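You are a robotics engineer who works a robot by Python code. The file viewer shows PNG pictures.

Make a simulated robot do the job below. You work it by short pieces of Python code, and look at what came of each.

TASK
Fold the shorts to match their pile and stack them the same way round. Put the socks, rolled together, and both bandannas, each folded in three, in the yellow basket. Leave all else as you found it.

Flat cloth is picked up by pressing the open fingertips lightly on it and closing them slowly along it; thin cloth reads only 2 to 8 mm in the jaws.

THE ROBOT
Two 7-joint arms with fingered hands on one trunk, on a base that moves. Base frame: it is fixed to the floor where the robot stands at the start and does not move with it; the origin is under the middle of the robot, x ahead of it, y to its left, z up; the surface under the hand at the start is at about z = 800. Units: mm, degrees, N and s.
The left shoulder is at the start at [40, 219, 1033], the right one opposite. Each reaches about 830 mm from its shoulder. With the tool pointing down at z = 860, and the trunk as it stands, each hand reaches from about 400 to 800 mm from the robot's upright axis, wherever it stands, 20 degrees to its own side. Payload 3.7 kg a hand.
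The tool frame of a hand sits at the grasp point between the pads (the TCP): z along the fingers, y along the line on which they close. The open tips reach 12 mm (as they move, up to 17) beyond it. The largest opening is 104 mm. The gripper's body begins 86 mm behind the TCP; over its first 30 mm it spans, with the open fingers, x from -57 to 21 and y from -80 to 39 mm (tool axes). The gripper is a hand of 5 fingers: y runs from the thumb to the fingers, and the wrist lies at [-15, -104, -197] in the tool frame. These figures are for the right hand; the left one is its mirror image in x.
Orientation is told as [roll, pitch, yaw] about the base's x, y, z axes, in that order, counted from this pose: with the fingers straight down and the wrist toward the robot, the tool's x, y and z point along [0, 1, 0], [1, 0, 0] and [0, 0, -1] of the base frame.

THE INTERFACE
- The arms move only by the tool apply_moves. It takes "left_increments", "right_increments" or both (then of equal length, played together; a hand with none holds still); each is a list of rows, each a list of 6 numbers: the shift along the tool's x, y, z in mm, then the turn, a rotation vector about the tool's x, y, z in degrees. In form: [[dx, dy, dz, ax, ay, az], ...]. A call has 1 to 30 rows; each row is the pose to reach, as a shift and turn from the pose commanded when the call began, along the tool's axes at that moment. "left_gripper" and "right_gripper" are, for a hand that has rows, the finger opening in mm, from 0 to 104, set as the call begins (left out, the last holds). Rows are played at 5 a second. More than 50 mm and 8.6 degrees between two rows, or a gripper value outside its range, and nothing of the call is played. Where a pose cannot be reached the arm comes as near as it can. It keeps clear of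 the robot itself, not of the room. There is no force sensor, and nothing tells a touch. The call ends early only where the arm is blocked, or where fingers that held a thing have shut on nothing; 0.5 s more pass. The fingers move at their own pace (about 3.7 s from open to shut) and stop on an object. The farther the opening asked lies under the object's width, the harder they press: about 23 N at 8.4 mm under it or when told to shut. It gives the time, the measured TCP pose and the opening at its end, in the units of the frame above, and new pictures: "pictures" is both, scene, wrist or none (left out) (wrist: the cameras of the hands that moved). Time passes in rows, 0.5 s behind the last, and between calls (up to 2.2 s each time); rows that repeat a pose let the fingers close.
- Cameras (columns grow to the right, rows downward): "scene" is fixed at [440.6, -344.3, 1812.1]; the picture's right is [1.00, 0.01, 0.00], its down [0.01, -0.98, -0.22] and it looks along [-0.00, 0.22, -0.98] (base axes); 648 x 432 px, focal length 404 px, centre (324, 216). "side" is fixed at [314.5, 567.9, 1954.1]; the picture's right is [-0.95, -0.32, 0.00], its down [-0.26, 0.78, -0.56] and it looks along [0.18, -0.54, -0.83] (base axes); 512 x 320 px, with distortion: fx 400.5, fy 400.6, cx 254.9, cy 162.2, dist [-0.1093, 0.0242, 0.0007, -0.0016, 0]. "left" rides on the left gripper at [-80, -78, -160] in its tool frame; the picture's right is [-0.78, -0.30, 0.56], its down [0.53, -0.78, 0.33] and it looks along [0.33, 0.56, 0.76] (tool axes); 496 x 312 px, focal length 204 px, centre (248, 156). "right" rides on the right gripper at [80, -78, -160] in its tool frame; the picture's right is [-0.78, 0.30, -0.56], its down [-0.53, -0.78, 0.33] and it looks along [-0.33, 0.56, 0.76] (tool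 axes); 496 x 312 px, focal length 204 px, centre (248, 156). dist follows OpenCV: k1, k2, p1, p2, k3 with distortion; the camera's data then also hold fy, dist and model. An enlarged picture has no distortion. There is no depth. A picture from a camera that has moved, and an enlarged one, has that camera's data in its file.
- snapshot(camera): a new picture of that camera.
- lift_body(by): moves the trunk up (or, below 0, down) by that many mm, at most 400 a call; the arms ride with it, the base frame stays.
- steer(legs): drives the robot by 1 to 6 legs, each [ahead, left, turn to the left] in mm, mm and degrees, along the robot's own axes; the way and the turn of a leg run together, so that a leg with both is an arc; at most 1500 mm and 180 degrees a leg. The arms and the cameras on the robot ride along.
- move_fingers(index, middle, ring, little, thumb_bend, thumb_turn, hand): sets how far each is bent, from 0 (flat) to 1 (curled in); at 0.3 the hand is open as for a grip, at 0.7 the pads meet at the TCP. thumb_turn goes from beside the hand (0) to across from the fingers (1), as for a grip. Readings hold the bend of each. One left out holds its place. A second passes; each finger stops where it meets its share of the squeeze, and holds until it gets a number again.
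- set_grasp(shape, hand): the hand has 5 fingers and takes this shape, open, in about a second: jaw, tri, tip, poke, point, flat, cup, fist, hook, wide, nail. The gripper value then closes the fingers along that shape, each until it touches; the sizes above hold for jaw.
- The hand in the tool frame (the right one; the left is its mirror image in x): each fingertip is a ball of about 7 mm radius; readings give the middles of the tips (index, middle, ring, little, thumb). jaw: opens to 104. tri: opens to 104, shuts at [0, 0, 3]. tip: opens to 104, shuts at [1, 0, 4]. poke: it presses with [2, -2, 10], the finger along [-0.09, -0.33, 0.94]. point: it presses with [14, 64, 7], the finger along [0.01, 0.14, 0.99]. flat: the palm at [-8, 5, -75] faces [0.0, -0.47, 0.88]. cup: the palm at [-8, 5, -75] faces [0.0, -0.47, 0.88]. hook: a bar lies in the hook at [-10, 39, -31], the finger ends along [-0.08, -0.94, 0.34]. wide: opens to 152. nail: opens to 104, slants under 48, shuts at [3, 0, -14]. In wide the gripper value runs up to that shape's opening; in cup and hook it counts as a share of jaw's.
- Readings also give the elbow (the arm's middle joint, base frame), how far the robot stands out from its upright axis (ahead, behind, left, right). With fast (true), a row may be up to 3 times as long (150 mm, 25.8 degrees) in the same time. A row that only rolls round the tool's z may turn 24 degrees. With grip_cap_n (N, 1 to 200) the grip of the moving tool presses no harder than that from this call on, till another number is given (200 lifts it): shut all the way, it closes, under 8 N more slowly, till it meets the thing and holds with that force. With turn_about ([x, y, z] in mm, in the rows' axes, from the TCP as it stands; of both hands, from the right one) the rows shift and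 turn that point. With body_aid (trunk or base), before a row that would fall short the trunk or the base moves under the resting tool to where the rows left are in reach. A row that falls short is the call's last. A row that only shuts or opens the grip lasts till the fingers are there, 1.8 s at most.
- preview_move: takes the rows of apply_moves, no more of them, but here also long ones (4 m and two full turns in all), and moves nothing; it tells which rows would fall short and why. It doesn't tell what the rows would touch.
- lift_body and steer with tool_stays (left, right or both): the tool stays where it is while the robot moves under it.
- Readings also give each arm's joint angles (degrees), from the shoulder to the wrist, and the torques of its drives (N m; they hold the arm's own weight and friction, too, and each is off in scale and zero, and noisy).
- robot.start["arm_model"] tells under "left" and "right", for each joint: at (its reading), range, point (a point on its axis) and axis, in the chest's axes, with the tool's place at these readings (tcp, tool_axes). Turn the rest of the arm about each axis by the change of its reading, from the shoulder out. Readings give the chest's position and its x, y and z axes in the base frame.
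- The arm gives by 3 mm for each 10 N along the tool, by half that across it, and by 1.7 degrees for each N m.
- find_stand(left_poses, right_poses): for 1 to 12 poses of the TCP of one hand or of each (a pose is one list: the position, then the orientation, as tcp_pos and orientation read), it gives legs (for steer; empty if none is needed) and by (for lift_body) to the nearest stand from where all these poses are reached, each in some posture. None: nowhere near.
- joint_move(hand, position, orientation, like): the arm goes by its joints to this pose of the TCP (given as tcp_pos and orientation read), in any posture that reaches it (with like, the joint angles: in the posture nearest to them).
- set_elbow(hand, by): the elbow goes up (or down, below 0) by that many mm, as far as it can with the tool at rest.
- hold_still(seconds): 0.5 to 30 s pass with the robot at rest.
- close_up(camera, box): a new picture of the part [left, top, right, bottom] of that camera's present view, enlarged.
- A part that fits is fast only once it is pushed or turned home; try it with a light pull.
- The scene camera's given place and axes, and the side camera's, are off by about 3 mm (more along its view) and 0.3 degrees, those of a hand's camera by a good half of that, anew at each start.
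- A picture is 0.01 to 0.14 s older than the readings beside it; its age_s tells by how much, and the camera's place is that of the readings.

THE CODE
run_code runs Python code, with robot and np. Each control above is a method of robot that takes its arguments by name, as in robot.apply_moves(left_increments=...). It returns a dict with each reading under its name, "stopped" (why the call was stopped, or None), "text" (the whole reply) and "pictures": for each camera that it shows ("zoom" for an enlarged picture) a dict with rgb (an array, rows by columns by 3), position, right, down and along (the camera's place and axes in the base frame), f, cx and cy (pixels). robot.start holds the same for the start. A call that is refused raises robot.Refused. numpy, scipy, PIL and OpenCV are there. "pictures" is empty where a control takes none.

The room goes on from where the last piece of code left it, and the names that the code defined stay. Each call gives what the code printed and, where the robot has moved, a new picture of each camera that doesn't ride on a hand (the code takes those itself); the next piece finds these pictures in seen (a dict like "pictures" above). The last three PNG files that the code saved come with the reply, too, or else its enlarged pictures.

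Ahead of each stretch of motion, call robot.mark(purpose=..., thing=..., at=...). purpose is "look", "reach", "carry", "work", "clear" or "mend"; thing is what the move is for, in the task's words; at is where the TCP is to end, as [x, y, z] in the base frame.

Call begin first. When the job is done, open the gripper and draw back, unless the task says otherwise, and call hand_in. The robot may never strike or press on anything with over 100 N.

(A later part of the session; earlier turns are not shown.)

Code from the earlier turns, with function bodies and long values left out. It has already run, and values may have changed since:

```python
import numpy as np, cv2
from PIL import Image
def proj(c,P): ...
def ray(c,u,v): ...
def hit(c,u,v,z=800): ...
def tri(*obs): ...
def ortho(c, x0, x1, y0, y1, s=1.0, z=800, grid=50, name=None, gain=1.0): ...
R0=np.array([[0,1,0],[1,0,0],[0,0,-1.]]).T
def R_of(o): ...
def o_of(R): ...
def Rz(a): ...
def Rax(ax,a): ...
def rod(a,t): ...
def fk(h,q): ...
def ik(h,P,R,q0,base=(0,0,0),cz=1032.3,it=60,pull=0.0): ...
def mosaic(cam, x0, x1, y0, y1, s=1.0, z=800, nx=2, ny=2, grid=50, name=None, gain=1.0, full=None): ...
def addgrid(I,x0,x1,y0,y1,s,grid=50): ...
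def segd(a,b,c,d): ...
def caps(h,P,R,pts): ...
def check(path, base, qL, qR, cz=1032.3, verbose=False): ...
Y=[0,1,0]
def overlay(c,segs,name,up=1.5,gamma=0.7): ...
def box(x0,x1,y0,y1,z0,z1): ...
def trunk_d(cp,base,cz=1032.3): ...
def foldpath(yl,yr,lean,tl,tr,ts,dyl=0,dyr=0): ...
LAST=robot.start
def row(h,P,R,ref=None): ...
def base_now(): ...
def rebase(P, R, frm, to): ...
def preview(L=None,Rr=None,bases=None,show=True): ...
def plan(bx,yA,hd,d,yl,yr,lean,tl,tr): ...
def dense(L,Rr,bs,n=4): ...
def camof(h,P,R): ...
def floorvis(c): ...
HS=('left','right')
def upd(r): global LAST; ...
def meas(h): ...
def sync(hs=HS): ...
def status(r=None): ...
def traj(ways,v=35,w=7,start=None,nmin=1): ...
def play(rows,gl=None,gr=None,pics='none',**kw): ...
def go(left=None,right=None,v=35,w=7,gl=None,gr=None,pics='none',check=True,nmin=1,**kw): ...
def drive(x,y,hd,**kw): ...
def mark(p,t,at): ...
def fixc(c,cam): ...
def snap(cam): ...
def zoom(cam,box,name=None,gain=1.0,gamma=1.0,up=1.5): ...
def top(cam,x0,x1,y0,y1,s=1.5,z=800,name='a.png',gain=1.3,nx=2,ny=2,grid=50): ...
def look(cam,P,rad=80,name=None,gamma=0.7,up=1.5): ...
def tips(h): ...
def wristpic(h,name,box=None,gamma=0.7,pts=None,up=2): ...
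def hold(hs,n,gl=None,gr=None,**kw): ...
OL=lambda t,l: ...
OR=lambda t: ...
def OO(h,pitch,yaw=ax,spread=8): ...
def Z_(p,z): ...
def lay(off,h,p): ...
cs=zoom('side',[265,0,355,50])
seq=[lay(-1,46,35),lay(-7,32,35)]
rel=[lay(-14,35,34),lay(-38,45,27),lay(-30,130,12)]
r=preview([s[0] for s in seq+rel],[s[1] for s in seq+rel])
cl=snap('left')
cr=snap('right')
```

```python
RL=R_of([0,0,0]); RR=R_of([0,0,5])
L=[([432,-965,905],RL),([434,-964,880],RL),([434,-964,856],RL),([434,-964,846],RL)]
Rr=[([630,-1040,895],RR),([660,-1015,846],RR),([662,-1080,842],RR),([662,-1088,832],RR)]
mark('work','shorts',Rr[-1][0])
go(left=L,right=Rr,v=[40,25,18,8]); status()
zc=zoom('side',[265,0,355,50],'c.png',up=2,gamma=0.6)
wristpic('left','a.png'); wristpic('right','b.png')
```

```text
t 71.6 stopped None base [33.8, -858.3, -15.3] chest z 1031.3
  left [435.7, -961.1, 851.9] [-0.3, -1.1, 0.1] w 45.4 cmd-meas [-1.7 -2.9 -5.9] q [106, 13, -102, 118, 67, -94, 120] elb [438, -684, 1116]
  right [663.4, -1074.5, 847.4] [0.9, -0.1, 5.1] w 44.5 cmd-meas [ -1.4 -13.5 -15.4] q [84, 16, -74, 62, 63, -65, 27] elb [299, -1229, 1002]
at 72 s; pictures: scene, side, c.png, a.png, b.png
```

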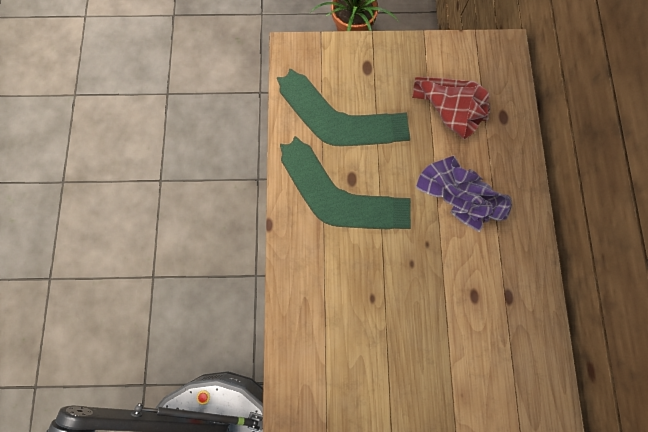

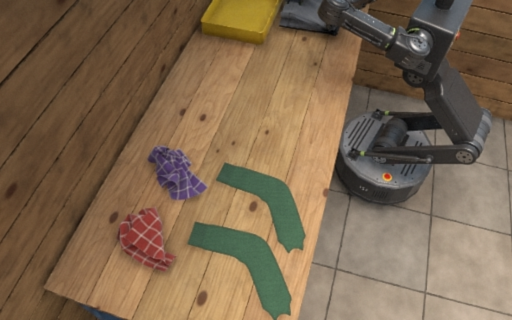

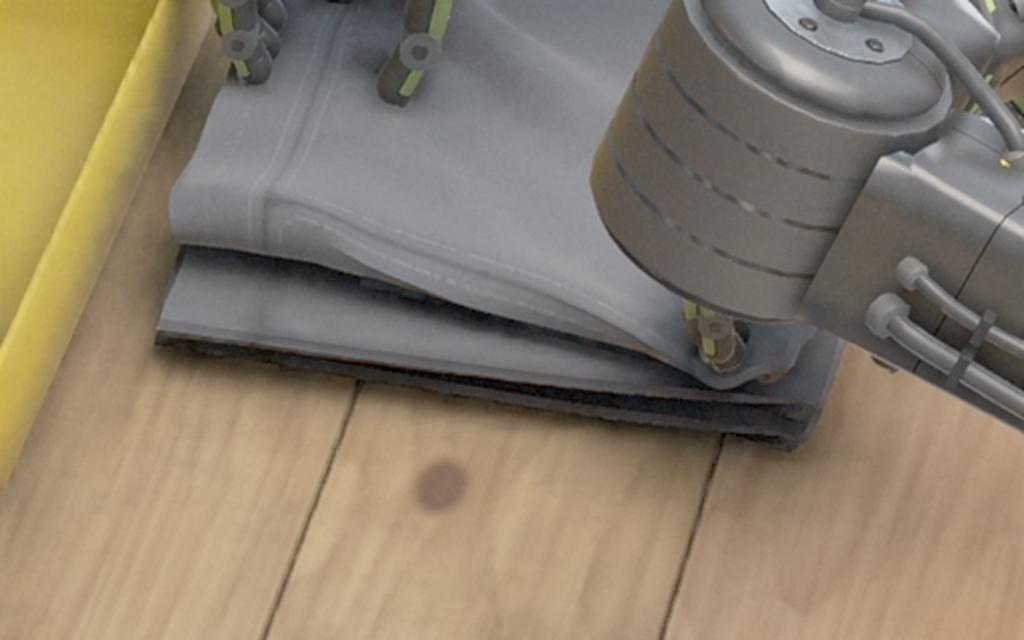

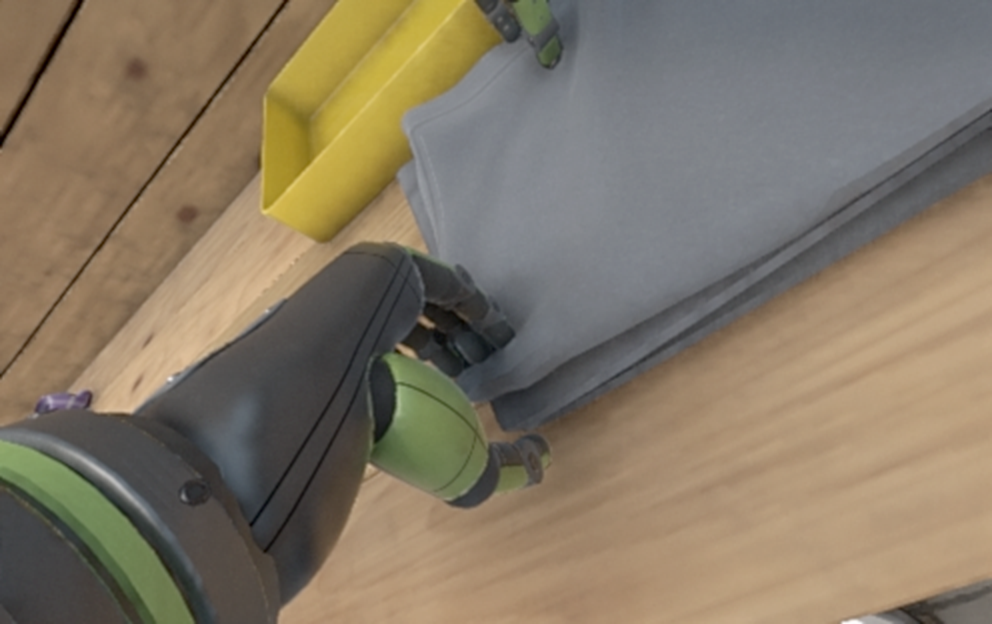

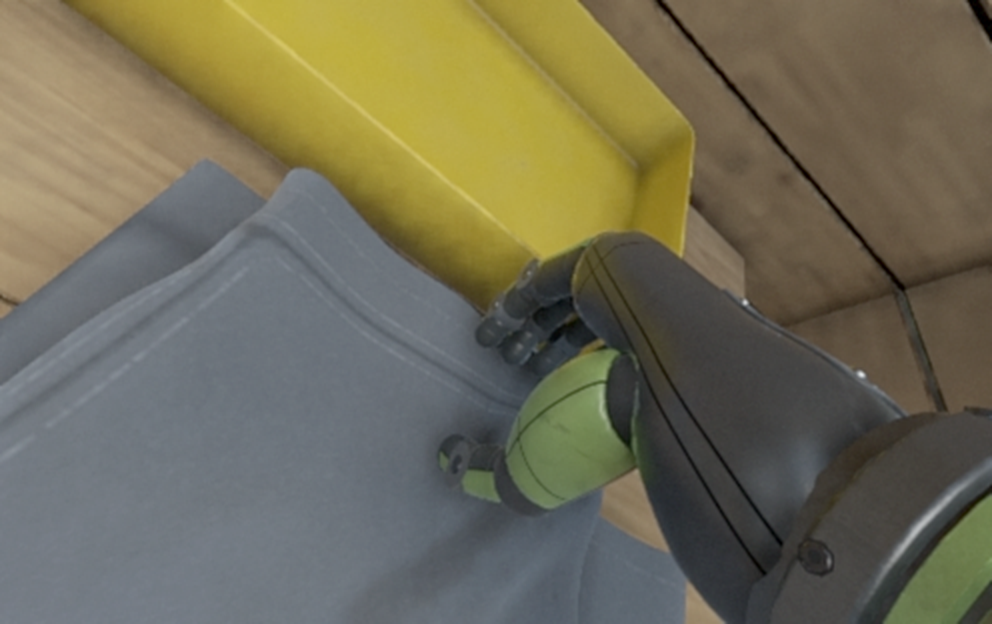

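```python
cr=snap('right'); cl=snap('left')
print('now',hit(zc,175/2,245/2,832),'before',hit(zc,165/2,322/2,832),'pile',hit(zc,158/2,325/2,820))
print('right cam: top',hit(cr,146,85,850),'pile',hit(cr,103,80,822), tri((cr,103,80),(zc,158/2,325/2)))
print(LAST['right_joint torques'],LAST['right_fingertips'])
```

```text
now [ 701.30515782 -955.44935155  832.        ] before [ 690.80684275 -905.91091342  832.        ] pile [ 697.02282555 -918.94437234  820.        ]
right cam: top [ 691.58001836 -950.87992032  850.        ] pile [ 686.98229695 -916.26216295  822.        ] (array([ 692.54654075, -915.1957182 ,  820.58440247]), [4.124835017634045, 4.124835017633938])
[10.02, 9.94, -1.09, -3.15, -2.75, -1.69, -1.11] [[5.7, 28.7, 4.0], [-11.8, 29.0, 3.8], [-27.2, 28.6, -0.1], [-42.8, 32.2, -13.0], [5.8, -29.4, 2.2]]
at 72 s; pictures: none, as the robot has not moved
```

```python
mark('mend','shorts',[657,-1030,845])
go(right=[([663,-1074,843],RR),([657,-1028,843],RR)],v=[10,10]); status()
zc=zoom('side',[265,0,355,50],'c.png',up=2,gamma=0.6)
wristpic('left','a.png'); wristpic('right','b.png')
```

```text
t 74.4 stopped None base [33.8, -858.4, -15.3] chest z 1031.5
  left [435.4, -962.3, 851.3] [0.0, -0.9, 0.3] w 44.4 cmd-meas [-1.4 -1.7 -5.3] q [106, 13, -102, 118, 67, -94, 120] elb [438, -684, 1117]
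  right [658.2, -1027.7, 848.7] [-0.3, -0.2, 5.1] w 44.0 cmd-meas [-1.2 -0.3 -5.7] q [85, 12, -77, 65, 60, -67, 34] elb [310, -1208, 1007]
at 74 s; pictures: scene, side, c.png, a.png, b.png
```

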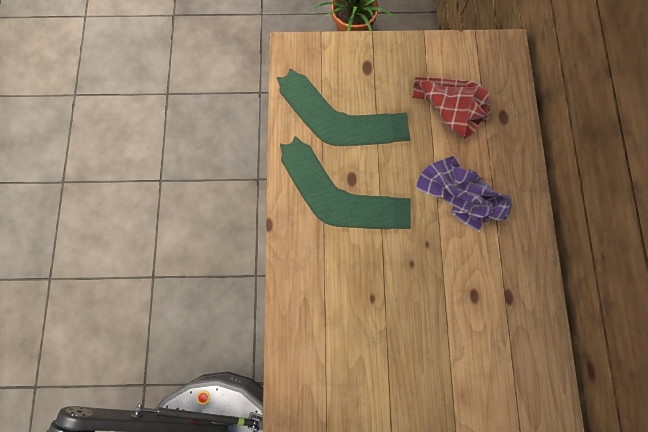

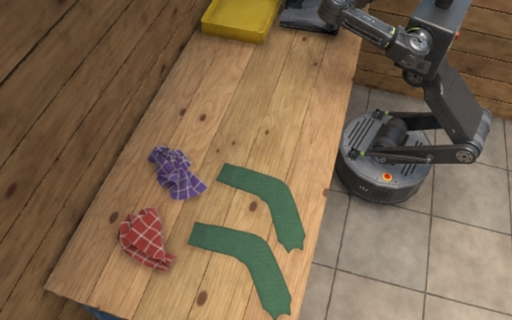

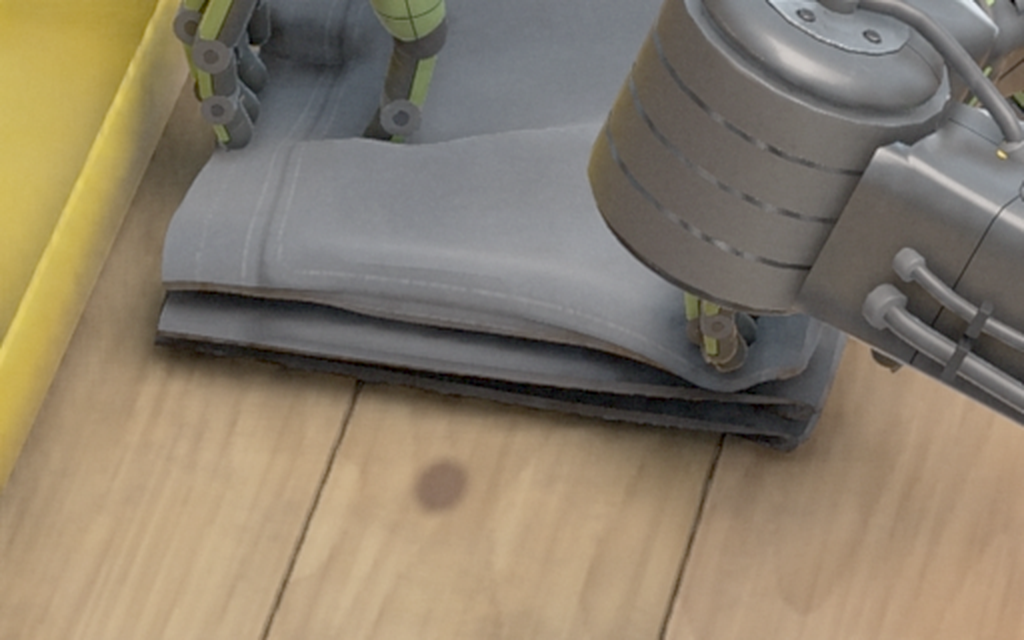

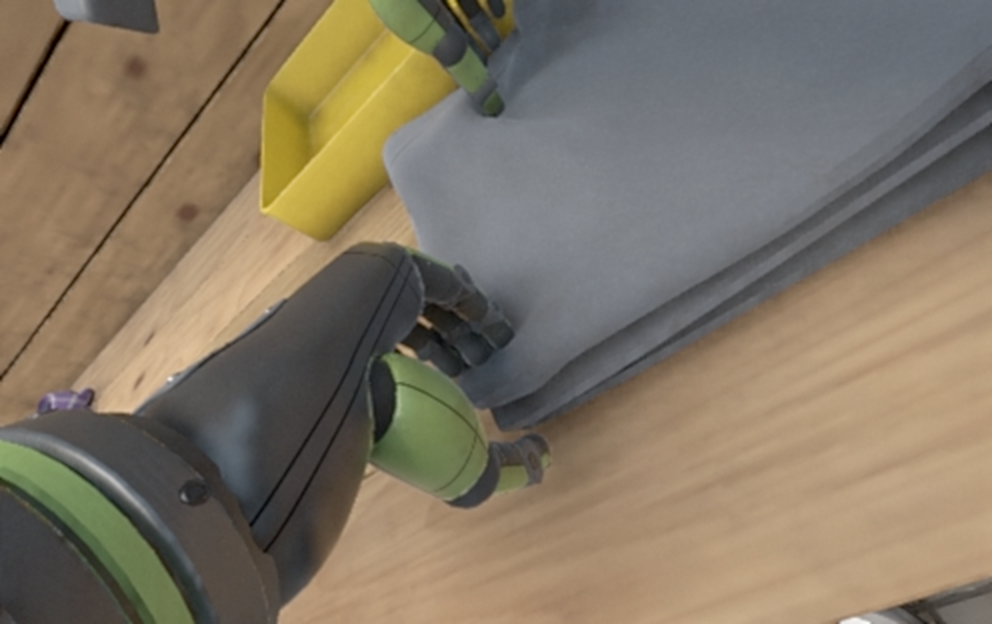

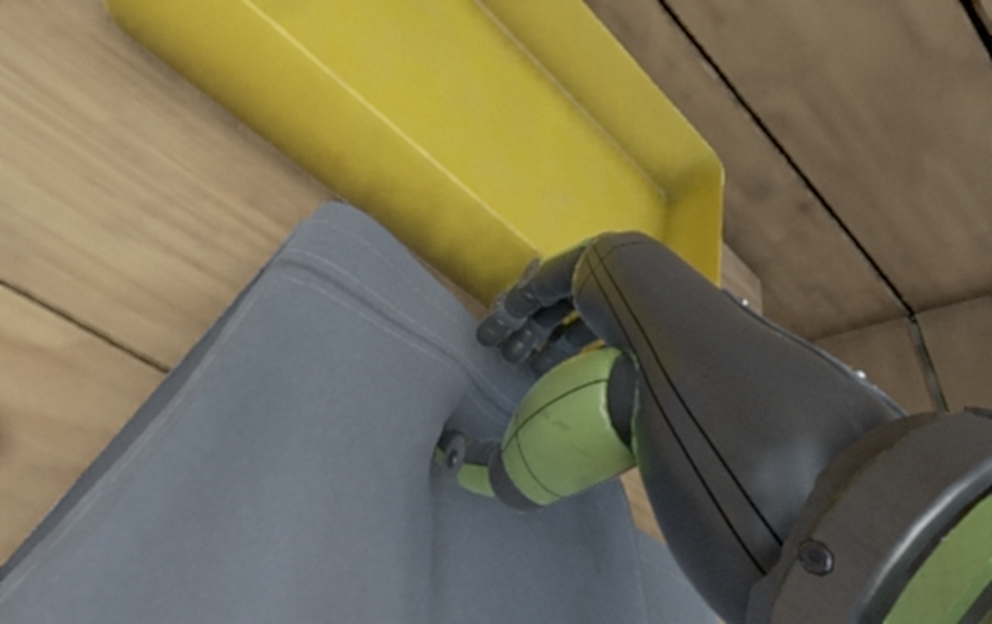

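```python
go(right=[([657,-1028,872],RR),([648,-985,885],RR)],v=[14,25]); status()
zc=zoom('side',[265,0,355,50],'c.png',up=2,gamma=0.6)
wristpic('left','a.png'); wristpic('right','b.png')
```

```text
t 76.5 stopped None base [33.8, -858.4, -15.3] chest z 1031.4
  left [435.3, -962.0, 851.5] [-0.1, -0.9, 0.3] w 43.8 cmd-meas [-1.3 -2.  -5.5] q [106, 13, -102, 118, 67, -94, 120] elb [438, -685, 1117]
  right [647.9, -983.2, 885.0] [-0.1, -0.2, 5.0] w 44.6 cmd-meas [ 0.1 -1.8  0. ] q [88, 8, -76, 67, 59, -72, 39] elb [319, -1187, 1025]
at 76 s; pictures: scene, side, c.png, a.png, b.png
```

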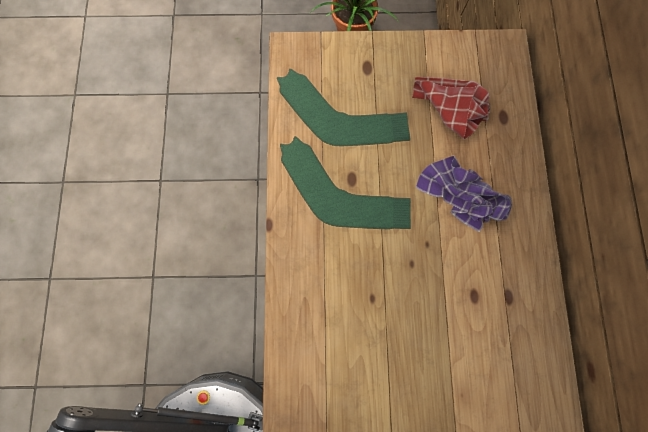

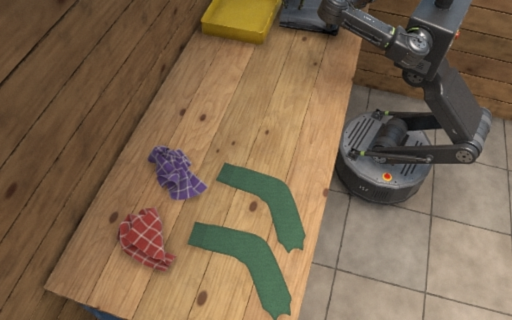

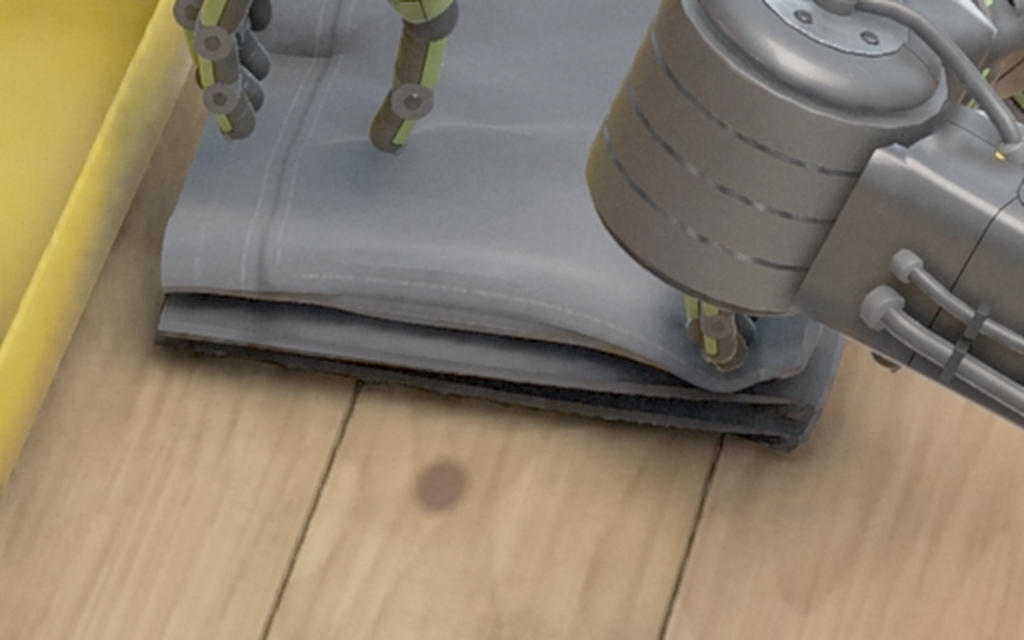

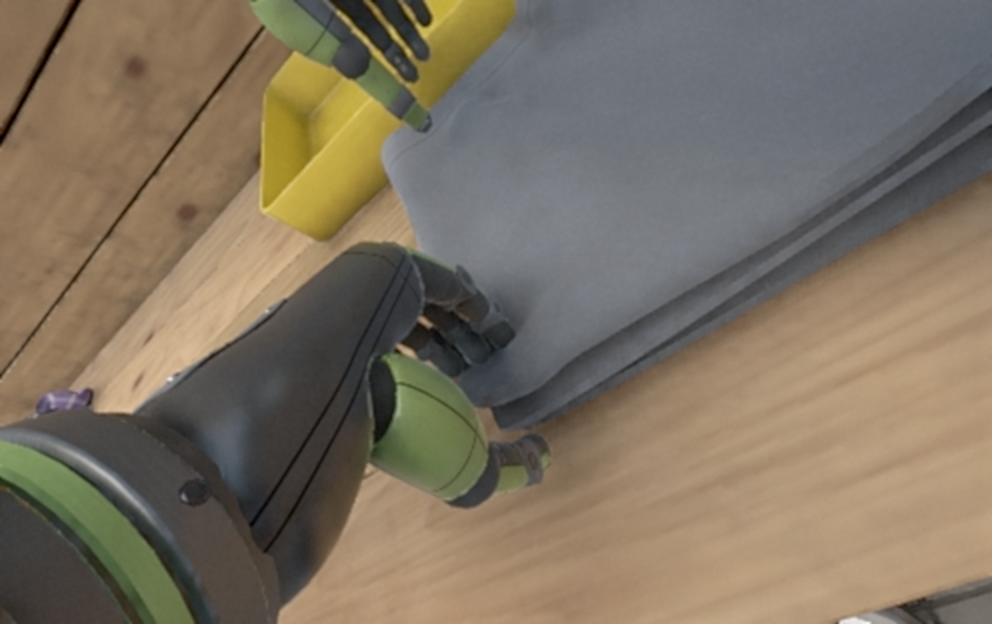

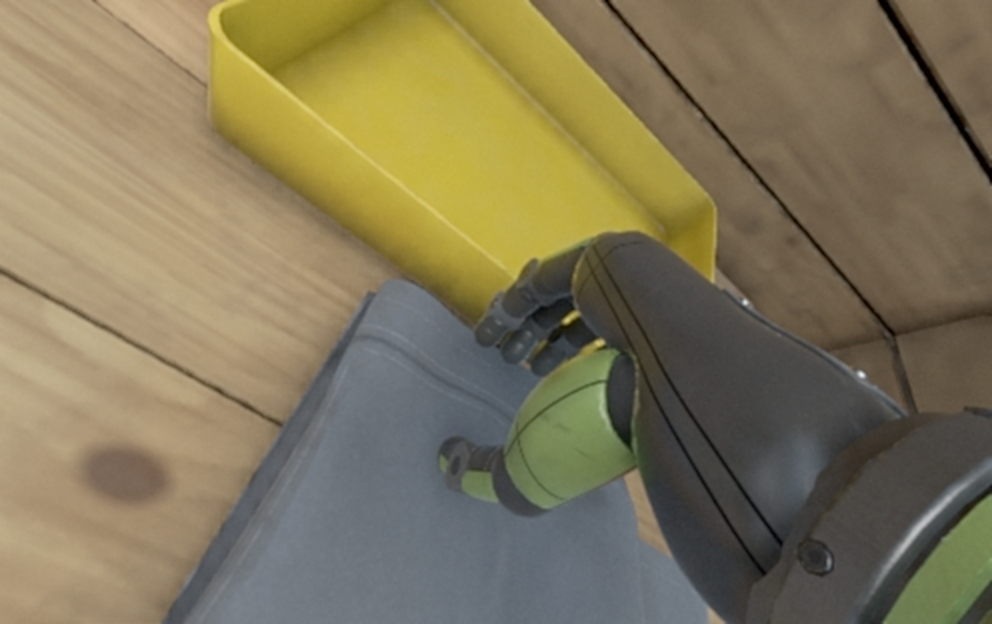

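```python
mark('mend','shorts',[648,-956,845])
go(right=[([649,-972,862],RR),([649,-971,844.5],RR),([648,-956,844.5],RR)],v=[20,10,7]); status()
mark('clear','shorts',[560,-1080,960])
go(left=[([434,-964,880],RL),([450,-900,965],R_of([0,0,-15]))],right=[([648,-956,880],RR),([560,-1140,965],R_of([0,0,10]))],v=[18,38]); status()
zc=zoom('side',[265,0,355,50],'c.png',up=2,gamma=0.6)
wristpic('left','a.png'); wristpic('right','b.png')
```

```text
t 78.1 stopped None base [33.8, -858.5, -15.3] chest z 1032.8
  left [435.3, -962.1, 851.4] [-0.1, -1.0, 0.3] w 44.2 cmd-meas [-1.3 -1.9 -5.4] q [106, 13, -102, 118, 67, -94, 120] elb [438, -685, 1117]
  right [648.7, -956.1, 848.2] [-0.3, -0.4, 4.9] w 42.6 cmd-meas [-0.7  0.1 -3.7] q [85, 5, -79, 66, 56, -69, 43] elb [324, -1170, 1009]
t 81.5 stopped None base [33.8, -858.4, -15.3] chest z 1035.4
  left [449.9, -899.1, 965.2] [0.1, 0.1, -14.7] w 43.4 cmd-meas [ 0.1 -0.9 -0.2] q [116, 33, -91, 124, 79, -90, 91] elb [412, -570, 1159]
  right [560.3, -1139.2, 965.9] [0.1, -0.1, 10.0] w 43.7 cmd-meas [-0.3 -0.8 -0.9] q [90, 36, -66, 88, 74, -80, 25] elb [232, -1317, 1046]
at 82 s; pictures: scene, side, c.png, a.png, b.png
```

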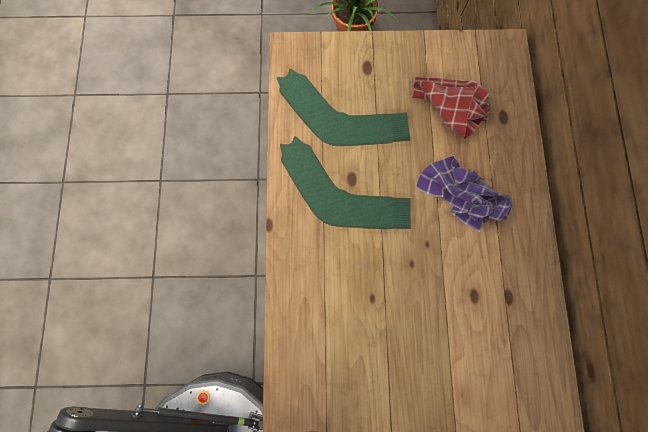

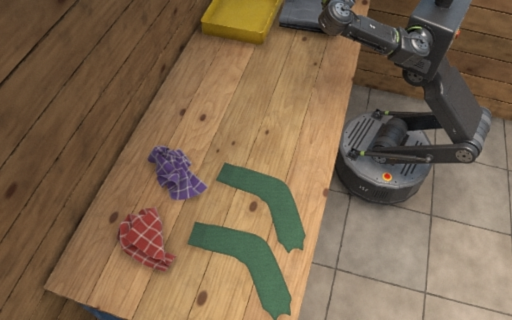

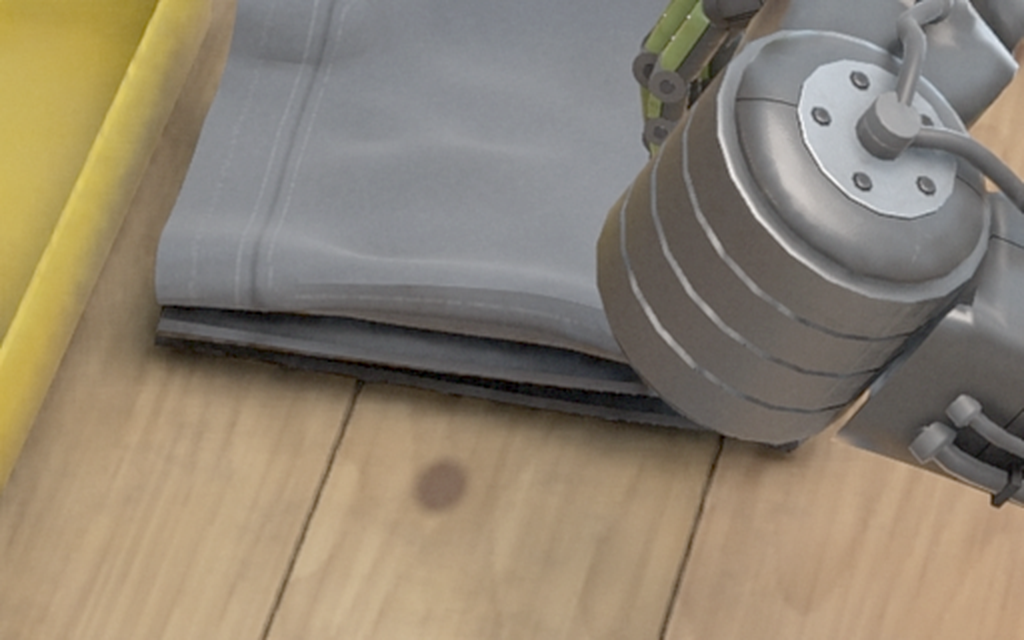

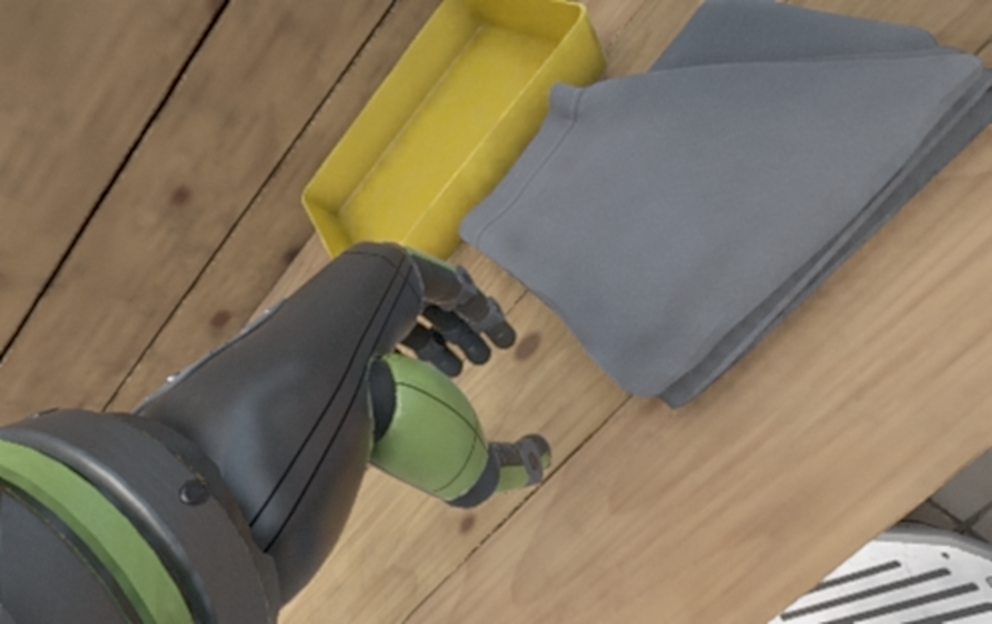

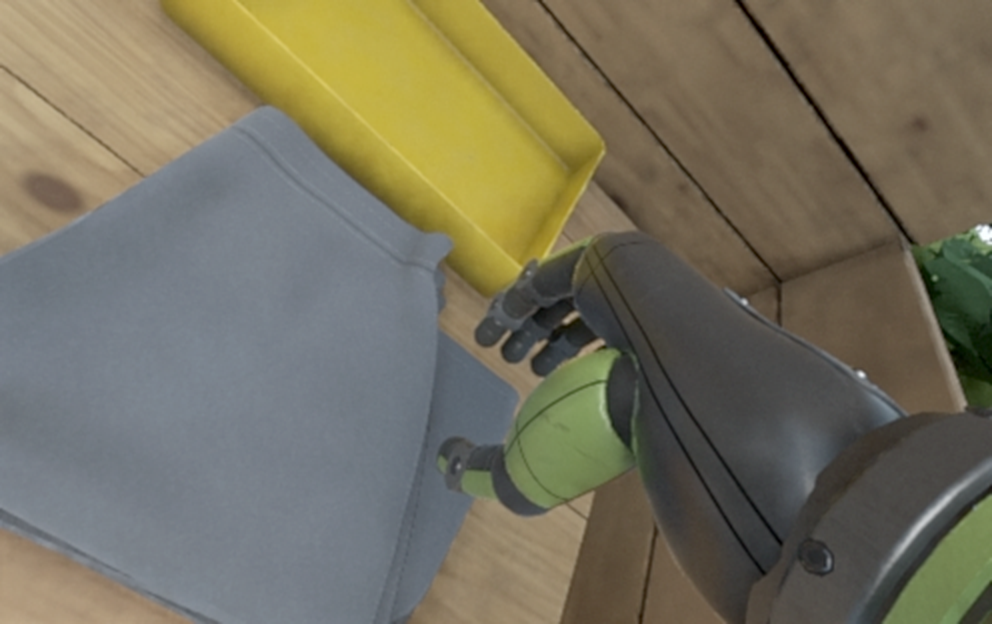

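```python
ims=[]
for z in (860,):
    for cam in ('left','right','side'):
        ims.append(addgrid(Image.fromarray(top(cam,680,1080,-1220,-730,1.0,z=z,name=None,gain=1.1)),680,1080,-1220,-730,1))
I=Image.new('RGB',(1200,490))
for i,m in enumerate(ims): I.paste(m,(400*i,0))
I.save('a.png')
_=top('left',380,780,-1280,-880,2,z=840,name='b.png',gain=1.3)
```

```text
at 82 s; pictures: a.png, b.png
```

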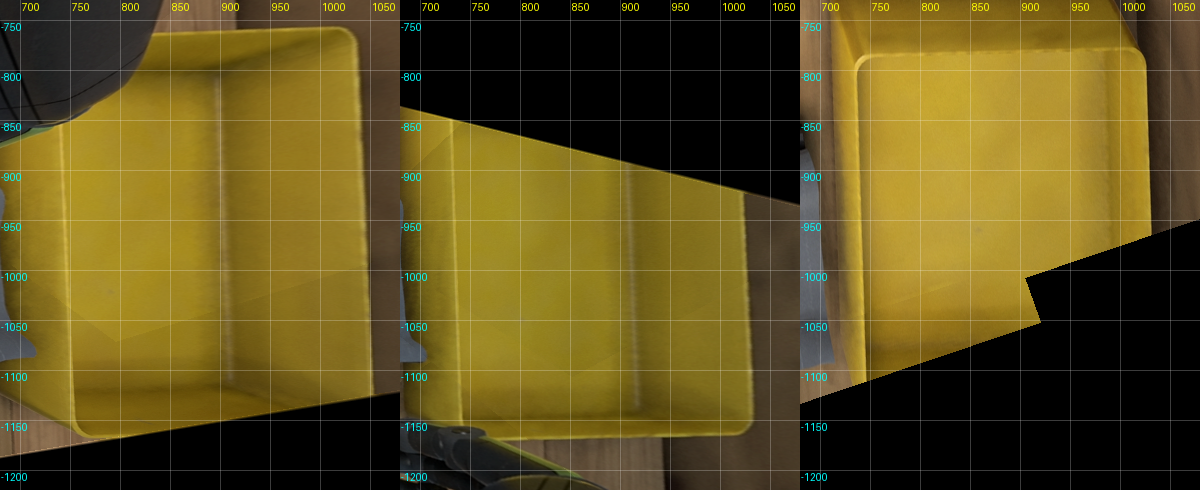

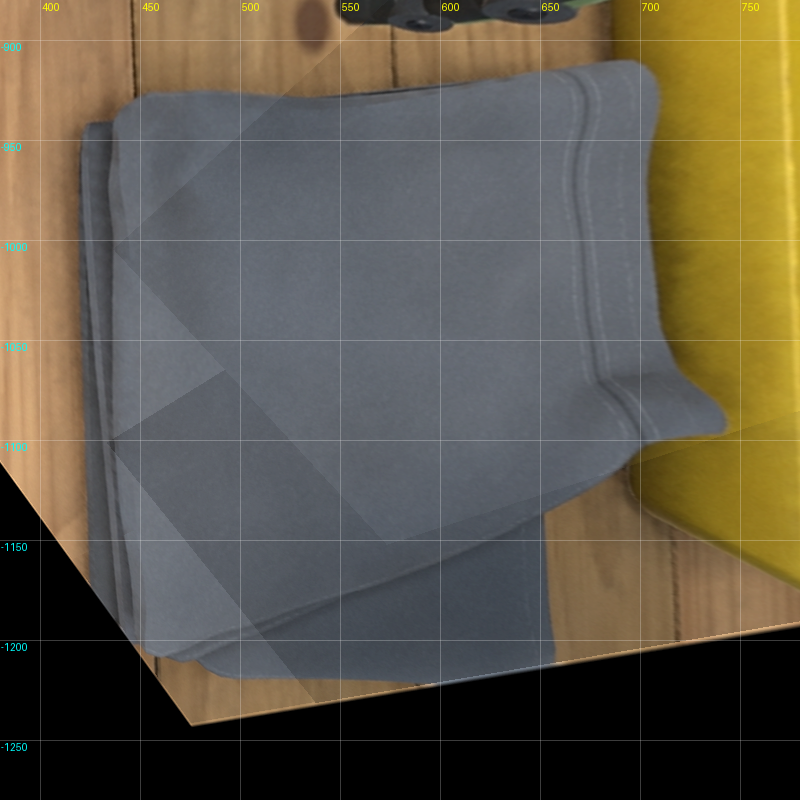

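```python
from scipy import ndimage as ndi
bx=(280,720,-180,340); s=2
im=top('scene',*bx,s,z=803,name='a.png',gain=1.3)
f=im.astype(int); m=(f[...,1]>f[...,0]+12)&(f[...,1]>f[...,2])
m=ndi.binary_opening(m,iterations=2); lab,n=ndi.label(m); sz=ndi.sum(m,lab,range(1,n+1)); ids=np.argsort(sz)[-2:]+1
pts=[]
for i in ids:
    r_,c_=np.nonzero(lab==i); pts.append(np.c_[bx[0]+(c_+.5)/s,bx[3]-(r_+.5)/s])
pts.sort(key=lambda p:p[:,1].mean()); PA,PB=pts
def pa(p):
    w,v=np.linalg.eigh(np.cov(p.T)); a=v[:,1]*np.sign(v[0,1]); return p.mean(0),np.degrees(np.arctan2(a[1],a[0])),len(p)/s/s
print(pa(PA),pa(PB))
_=top('scene',650,950,80,320,3.2,z=815,name='b.png',gain=1.4)
_=top('scene',650,950,-170,80,3.2,z=815,name='c.png',gain=1.5)
```

```text
(array([480.18892122, -51.17260114]), np.float64(-31.055437564176923), 35225.0) (array([479.3409349 , 166.57146557]), np.float64(-24.01023658279796), 35228.5)
at 82 s; pictures: a.png, b.png, c.png
```

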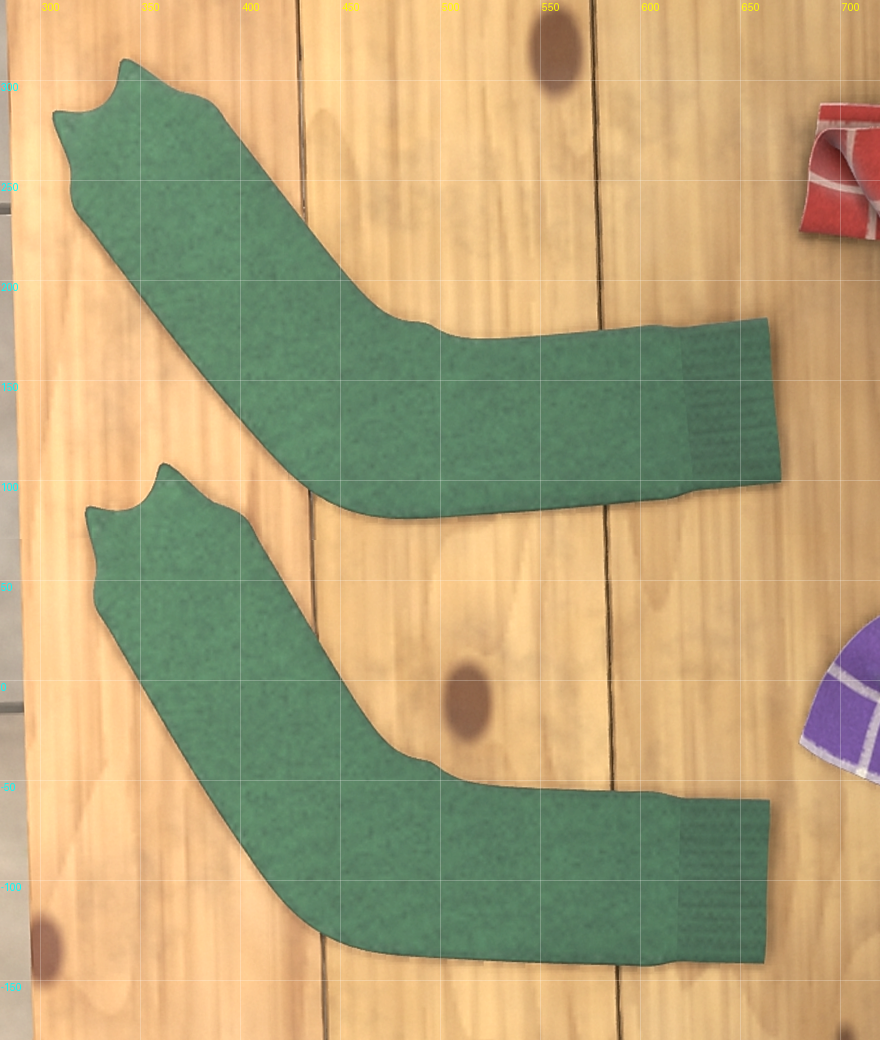

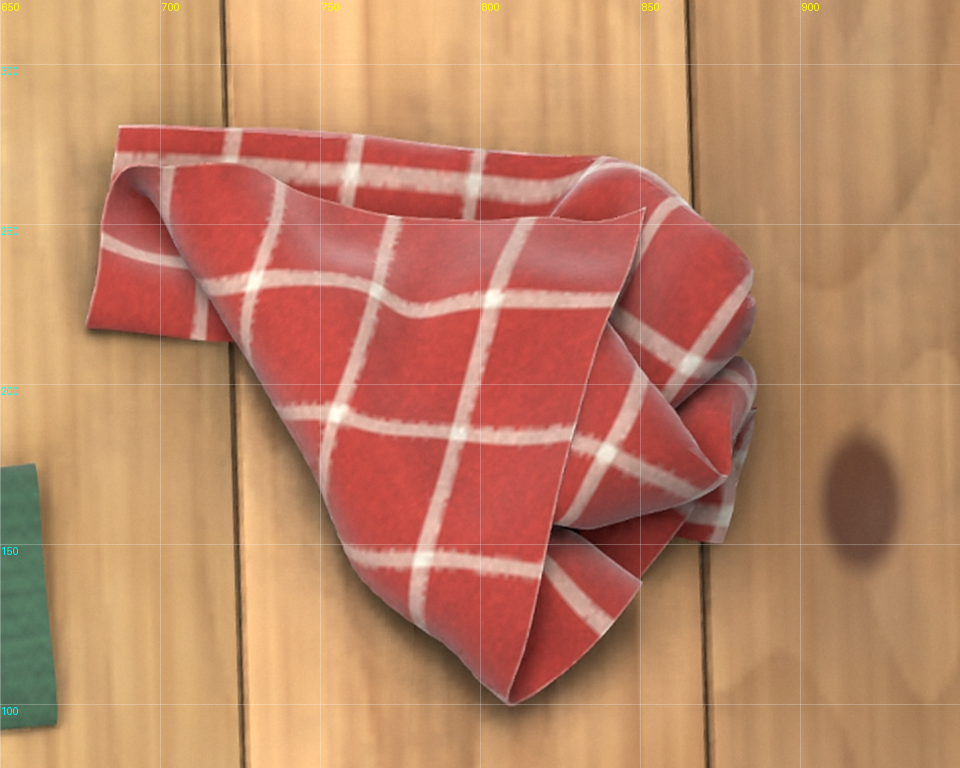

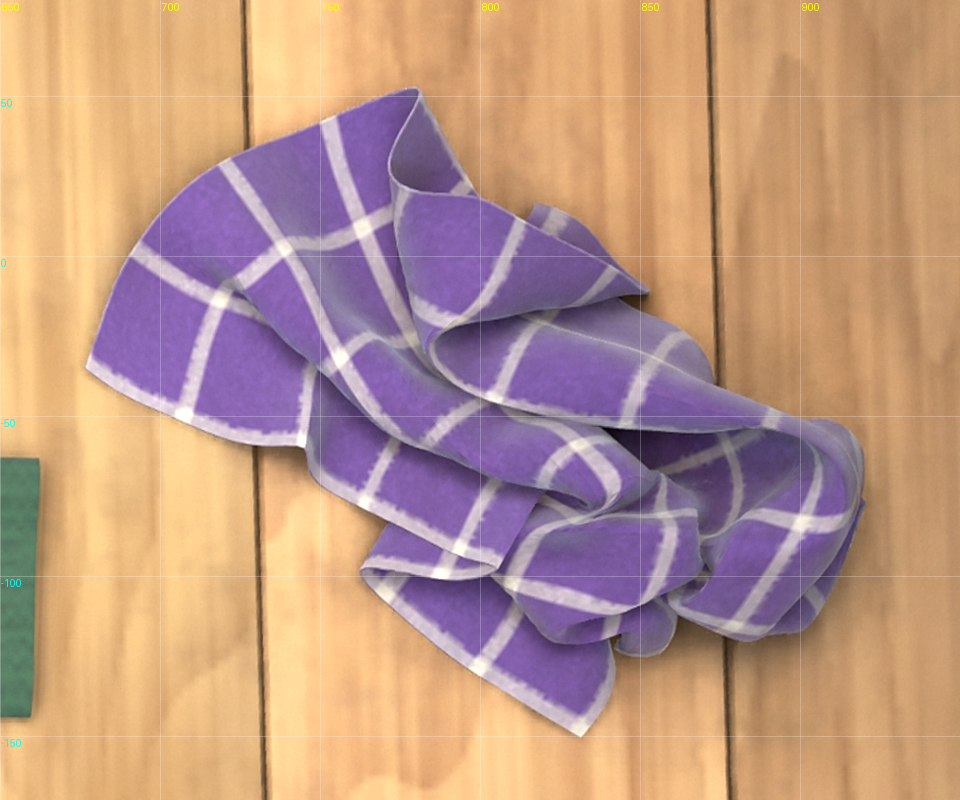

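```python
cA=np.array([480.19,-51.17,0]); cB=np.array([479.34,166.57,0]); thAB=7.05
AB=lambda p: Rz(thAB)@(np.array(p,float)-cA)+cB
toeA=np.array([364,54,0.]); cufA=np.array([628,-96,0.]); toeB=AB(toeA); cufB=AB(cufA)
print(toeB,cufB)
def PY(pitch,yaw): return Rz(yaw)@Rax(Y,-pitch)@R0
def stackseq():
    L=[];Rr=[]
    for t,z in((0,860),(0,812),(.25,900),(.55,935),(.85,875),(1,818)):
        L.append((Z_(toeA+(toeB-toeA)*t,z),PY(0,-58+7*t))); Rr.append((Z_(cufA+(cufB-cufA)*t,z),PY(0,-2+7*t)))
    return L,Rr
Ls,Rs=stackseq()
rollposes=[([335,285,815],PY(25,-51)),([365,245,870],PY(0,-51)),([395,210,835],PY(-35,-51)),([400,200,825],PY(30,-51)),([500,135,850],PY(-35,-10)),([500,135,830],PY(30,5)),([640,142,855],PY(-35,5))]
res=[]
qLs=np.array(LAST['left_joint angles']);qRs=np.array(LAST['right_joint angles'])
for bx in (20,60,100,140):
  for by in (-120,-60,0,60):
    for hd in (0,15,30):
      for cz in (1032,1110,1180):
        path,bb=dense(Ls,Rs,[(bx,by,hd)]*6,1)
        w,ql,qr=check(path,bb,qLs,qRs,cz=cz)
        if w['err']>3 or w['arm']<15 or w['trunk']<15: continue
        e=[];q=ql
        for P,R in rollposes:
            q,er,pts=ik('left',P,R,q,(bx,by,hd),cz,pull=0.05); e.append(int(er))
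        res.append((sum(e),bx,by,hd,cz,w,e))
for r in sorted(res,key=lambda r:r[0])[:14]: print(r)
```

```text
[351.12037549 256.68422135   0.        ] [631.53470159 140.22046855   0.        ]
(0, 20, 0, 0, 1032, {'err': 0, 'arm': 139, 'trunk': 106, 'low': 989, 'lim': 7, 'ymin': -342}, [0, 0, 0, 0, 0, 0, 0])
(0, 20, 0, 0, 1110, {'err': 0, 'arm': 139, 'trunk': 106, 'low': 1009, 'lim': 5, 'ymin': -339}, [0, 0, 0, 0, 0, 0, 0])
(0, 100, -120, 15, 1032, {'err': 0, 'arm': 139, 'trunk': 77, 'low': 1009, 'lim': 4, 'ymin': -399}, [0, 0, 0, 0, 0, 0, 0])
(0, 100, -120, 15, 1110, {'err': 0, 'arm': 139, 'trunk': 77, 'low': 1009, 'lim': 4, 'ymin': -399}, [0, 0, 0, 0, 0, 0, 0])
(0, 100, -120, 15, 1180, {'err': 0, 'arm': 139, 'trunk': 77, 'low': 1009, 'lim': 8, 'ymin': -397}, [0, 0, 0, 0, 0, 0, 0])
(0, 100, -60, 15, 1032, {'err': 0, 'arm': 139, 'trunk': 61, 'low': 1009, 'lim': 3, 'ymin': -397}, [0, 0, 0, 0, 0, 0, 0])
(0, 100, -60, 15, 1110, {'err': 0, 'arm': 139, 'trunk': 61, 'low': 1009, 'lim': 2, 'ymin': -396}, [0, 0, 0, 0, 0, 0, 0])
(0, 100, -60, 15, 1180, {'err': 0, 'arm': 139, 'trunk': 61, 'low': 1009, 'lim': 5, 'ymin': -393}, [0, 0, 0, 0, 0, 0, 0])
(0, 100, 0, 15, 1032, {'err': 0, 'arm': 139, 'trunk': 45, 'low': 1003, 'lim': 3, 'ymin': -390}, [0, 0, 0, 0, 0, 0, 0])
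(0, 100, 0, 15, 1180, {'err': 2, 'arm': 139, 'trunk': 45, 'low': 1009, 'lim': 2, 'ymin': -385}, [0, 0, 0, 0, 0, 0, 0])
(0, 140, -120, 30, 1032, {'err': 0, 'arm': 139, 'trunk': 74, 'low': 1002, 'lim': 7, 'ymin': -394}, [0, 0, 0, 0, 0, 0, 0])
(0, 140, -120, 30, 1110, {'err': 0, 'arm': 139, 'trunk': 74, 'low': 1009, 'lim': 8, 'ymin': -395}, [0, 0, 0, 0, 0, 0, 0])
(0, 140, -60, 30, 1032, {'err': 0, 'arm': 139, 'trunk': 44, 'low': 1000, 'lim': 6, 'ymin': -399}, [0, 0, 0, 0, 0, 0, 0])
(0, 140, -60, 30, 1110, {'err': 0, 'arm': 139, 'trunk': 44, 'low': 1009, 'lim': 6, 'ymin': -399}, [0, 0, 0, 0, 0, 0, 0])
at 82 s; pictures: none, as the robot has not moved
```

```python
def pv(L=None,Rr=None,base=None,cz=None):
    dz=0 if cz is None else cz-LAST['chest position'][2]
    sh=lambda l: None if l is None else [(np.array(P,float)-[0,0,dz],R) for P,R in l]
    r=preview(sh(L),sh(Rr),base,show=False); return [(k[:5],r[k][:130]) for k in r if 'short' in k]
for b,cz in [((80,-80,12),1032),((80,-80,12),1130),((60,-40,5),1130),((100,-110,15),1130)]:
    path,bb=dense(Ls,Rs,[b]*6,1)
    print(b,cz,pv(Ls,Rs,b,cz),pv(Ls[:1]+rollposes,None,b,cz))
    w,ql,qr=check(path,bb,qLs,qRs,cz=cz,verbose=(cz==1130 and b[0]==80))
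    if cz==1130 and b[0]==80:
        q=ql
        for P,R in rollposes:
            q,er,pts=ik('left',P,R,q,b,cz,pull=0.05); print('   ',q.round(0),int(er),pts[3].round(0))
```

```text
(80, -80, 12) 1032 [] []
(80, -80, 12) 1130 [] []
0 err 0 0 arm 140 trunk 80 [  83.   53. -101.  137.   63.  -47.   21.] [ 74.  35. -83. 104.  40. -86.  83.] [ 220.  422. 1103.] [ 453. -392. 1057.]
1 err 0 0 arm 140 trunk 80 [ 70.  53. -97. 134.  54. -47.  18.] [ 69.  34. -85. 101.  35. -82.  85.] [ 212.  418. 1057.] [ 447. -390. 1033.]
2 err 0 0 arm 139 trunk 89 [ 80.  65. -88. 139.  78. -52.   7.] [ 81.  25. -84.  98.  45. -89.  83.] [ 158.  448. 1106.] [ 473. -340. 1086.]
3 err 0 0 arm 139 trunk 120 [ 82.  77. -81. 137.  95. -56.  -9.] [ 88.  13. -87.  86.  51. -88.  83.] [  94.  460. 1121.] [ 480. -274. 1120.]
4 err 0 0 arm 139 trunk 164 [ 70.  86. -82. 130.  96. -47. -26.] [ 82.   1. -90.  70.  46. -81.  82.] [  48.  459. 1118.] [ 467. -204. 1088.]
5 err 0 0 arm 140 trunk 188 [ 60.  86. -83. 123.  97. -39. -36.] [ 75.  -8. -90.  57.  40. -74.  79.] [  43.  459. 1111.] [ 445. -163. 1052.]
    [ 100.   96. -136.  111.  160.  -37. -108.] 0 [  -9.  450. 1113.]
    [ 83.  85. -96. 126. 100. -46. -30.] 0 [  51.  460. 1123.]
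    [ 83.  51. -95. 114.  81. -80.   1.] 0 [ 232.  416. 1101.]
    [  7.  77. -36. 116. 141. -26. -87.] 0 [  34.  447. 1048.]
    [ 76.  31. -81.  89.  77. -90.  36.] 0 [ 311.  341. 1065.]
    [ 43.  48. -80. 129. -16. -72.  84.] 0 [178. 395. 968.]
    [ 81.   5. -77.  32.  74. -87.  20.] 0 [ 378.  215. 1086.]
(60, -40, 5) 1130 [] []
(100, -110, 15) 1130 [] []
at 82 s; pictures: scene, side
```

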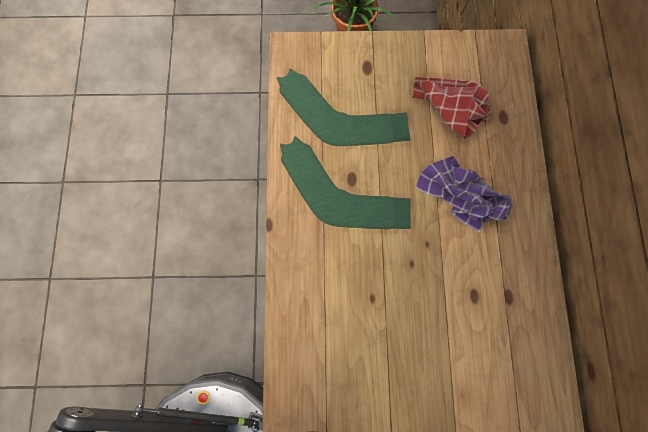

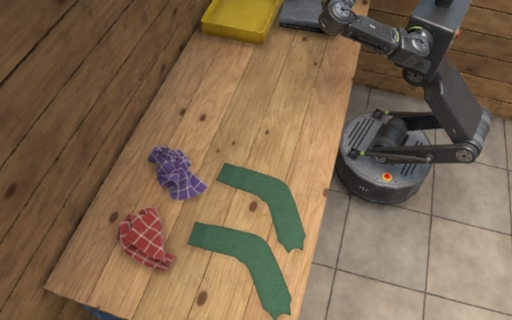

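```python
mark('reach','socks',Z_(toeA,812))
drive(65,-60,8); status()
go(left=[(Z_(toeA,850),PY(0,-58))],right=[(Z_(cufA,850),PY(0,-2))],gl=40,gr=40,v=40,w=8); status()
for h,n in(('left','a.png'),('right','b.png')):
    T=tips(h); G=T.copy(); G[:,2]=803
    wristpic(h,n,pts=np.r_[G])
```

```text
t 85.8 stopped None base [66.2, -51.8, 8.7] chest z 1035.6
  left [454.5, 80.8, 964.8] [-0.1, 0.2, 9.1] w 43.4 cmd-meas [0. 0. 0.] q [116, 33, -91, 124, 79, -90, 91] elb [288, 364, 1159]
  right [652.2, -93.9, 965.4] [-0.1, 0.0, 33.8] w 43.7 cmd-meas [0. 0. 0.] q [90, 36, -66, 88, 73, -80, 25] elb [424, -392, 1046]
t 88.2 stopped None base [60.3, -54.5, 9.0] chest z 1035.7
  left [363.7, 52.2, 850.6] [0.1, 0.0, -57.8] w 40.2 cmd-meas [ 0.3  1.8 -0.6] q [97, 50, -95, 139, 78, -53, 28] elb [246, 432, 1062]
  right [627.9, -97.9, 850.0] [0.4, -0.2, -2.1] w 40.9 cmd-meas [0.1 1.9 0. ] q [81, 35, -76, 102, 48, -90, 74] elb [425, -384, 999]
at 88 s; pictures: scene, side, a.png, b.png
```

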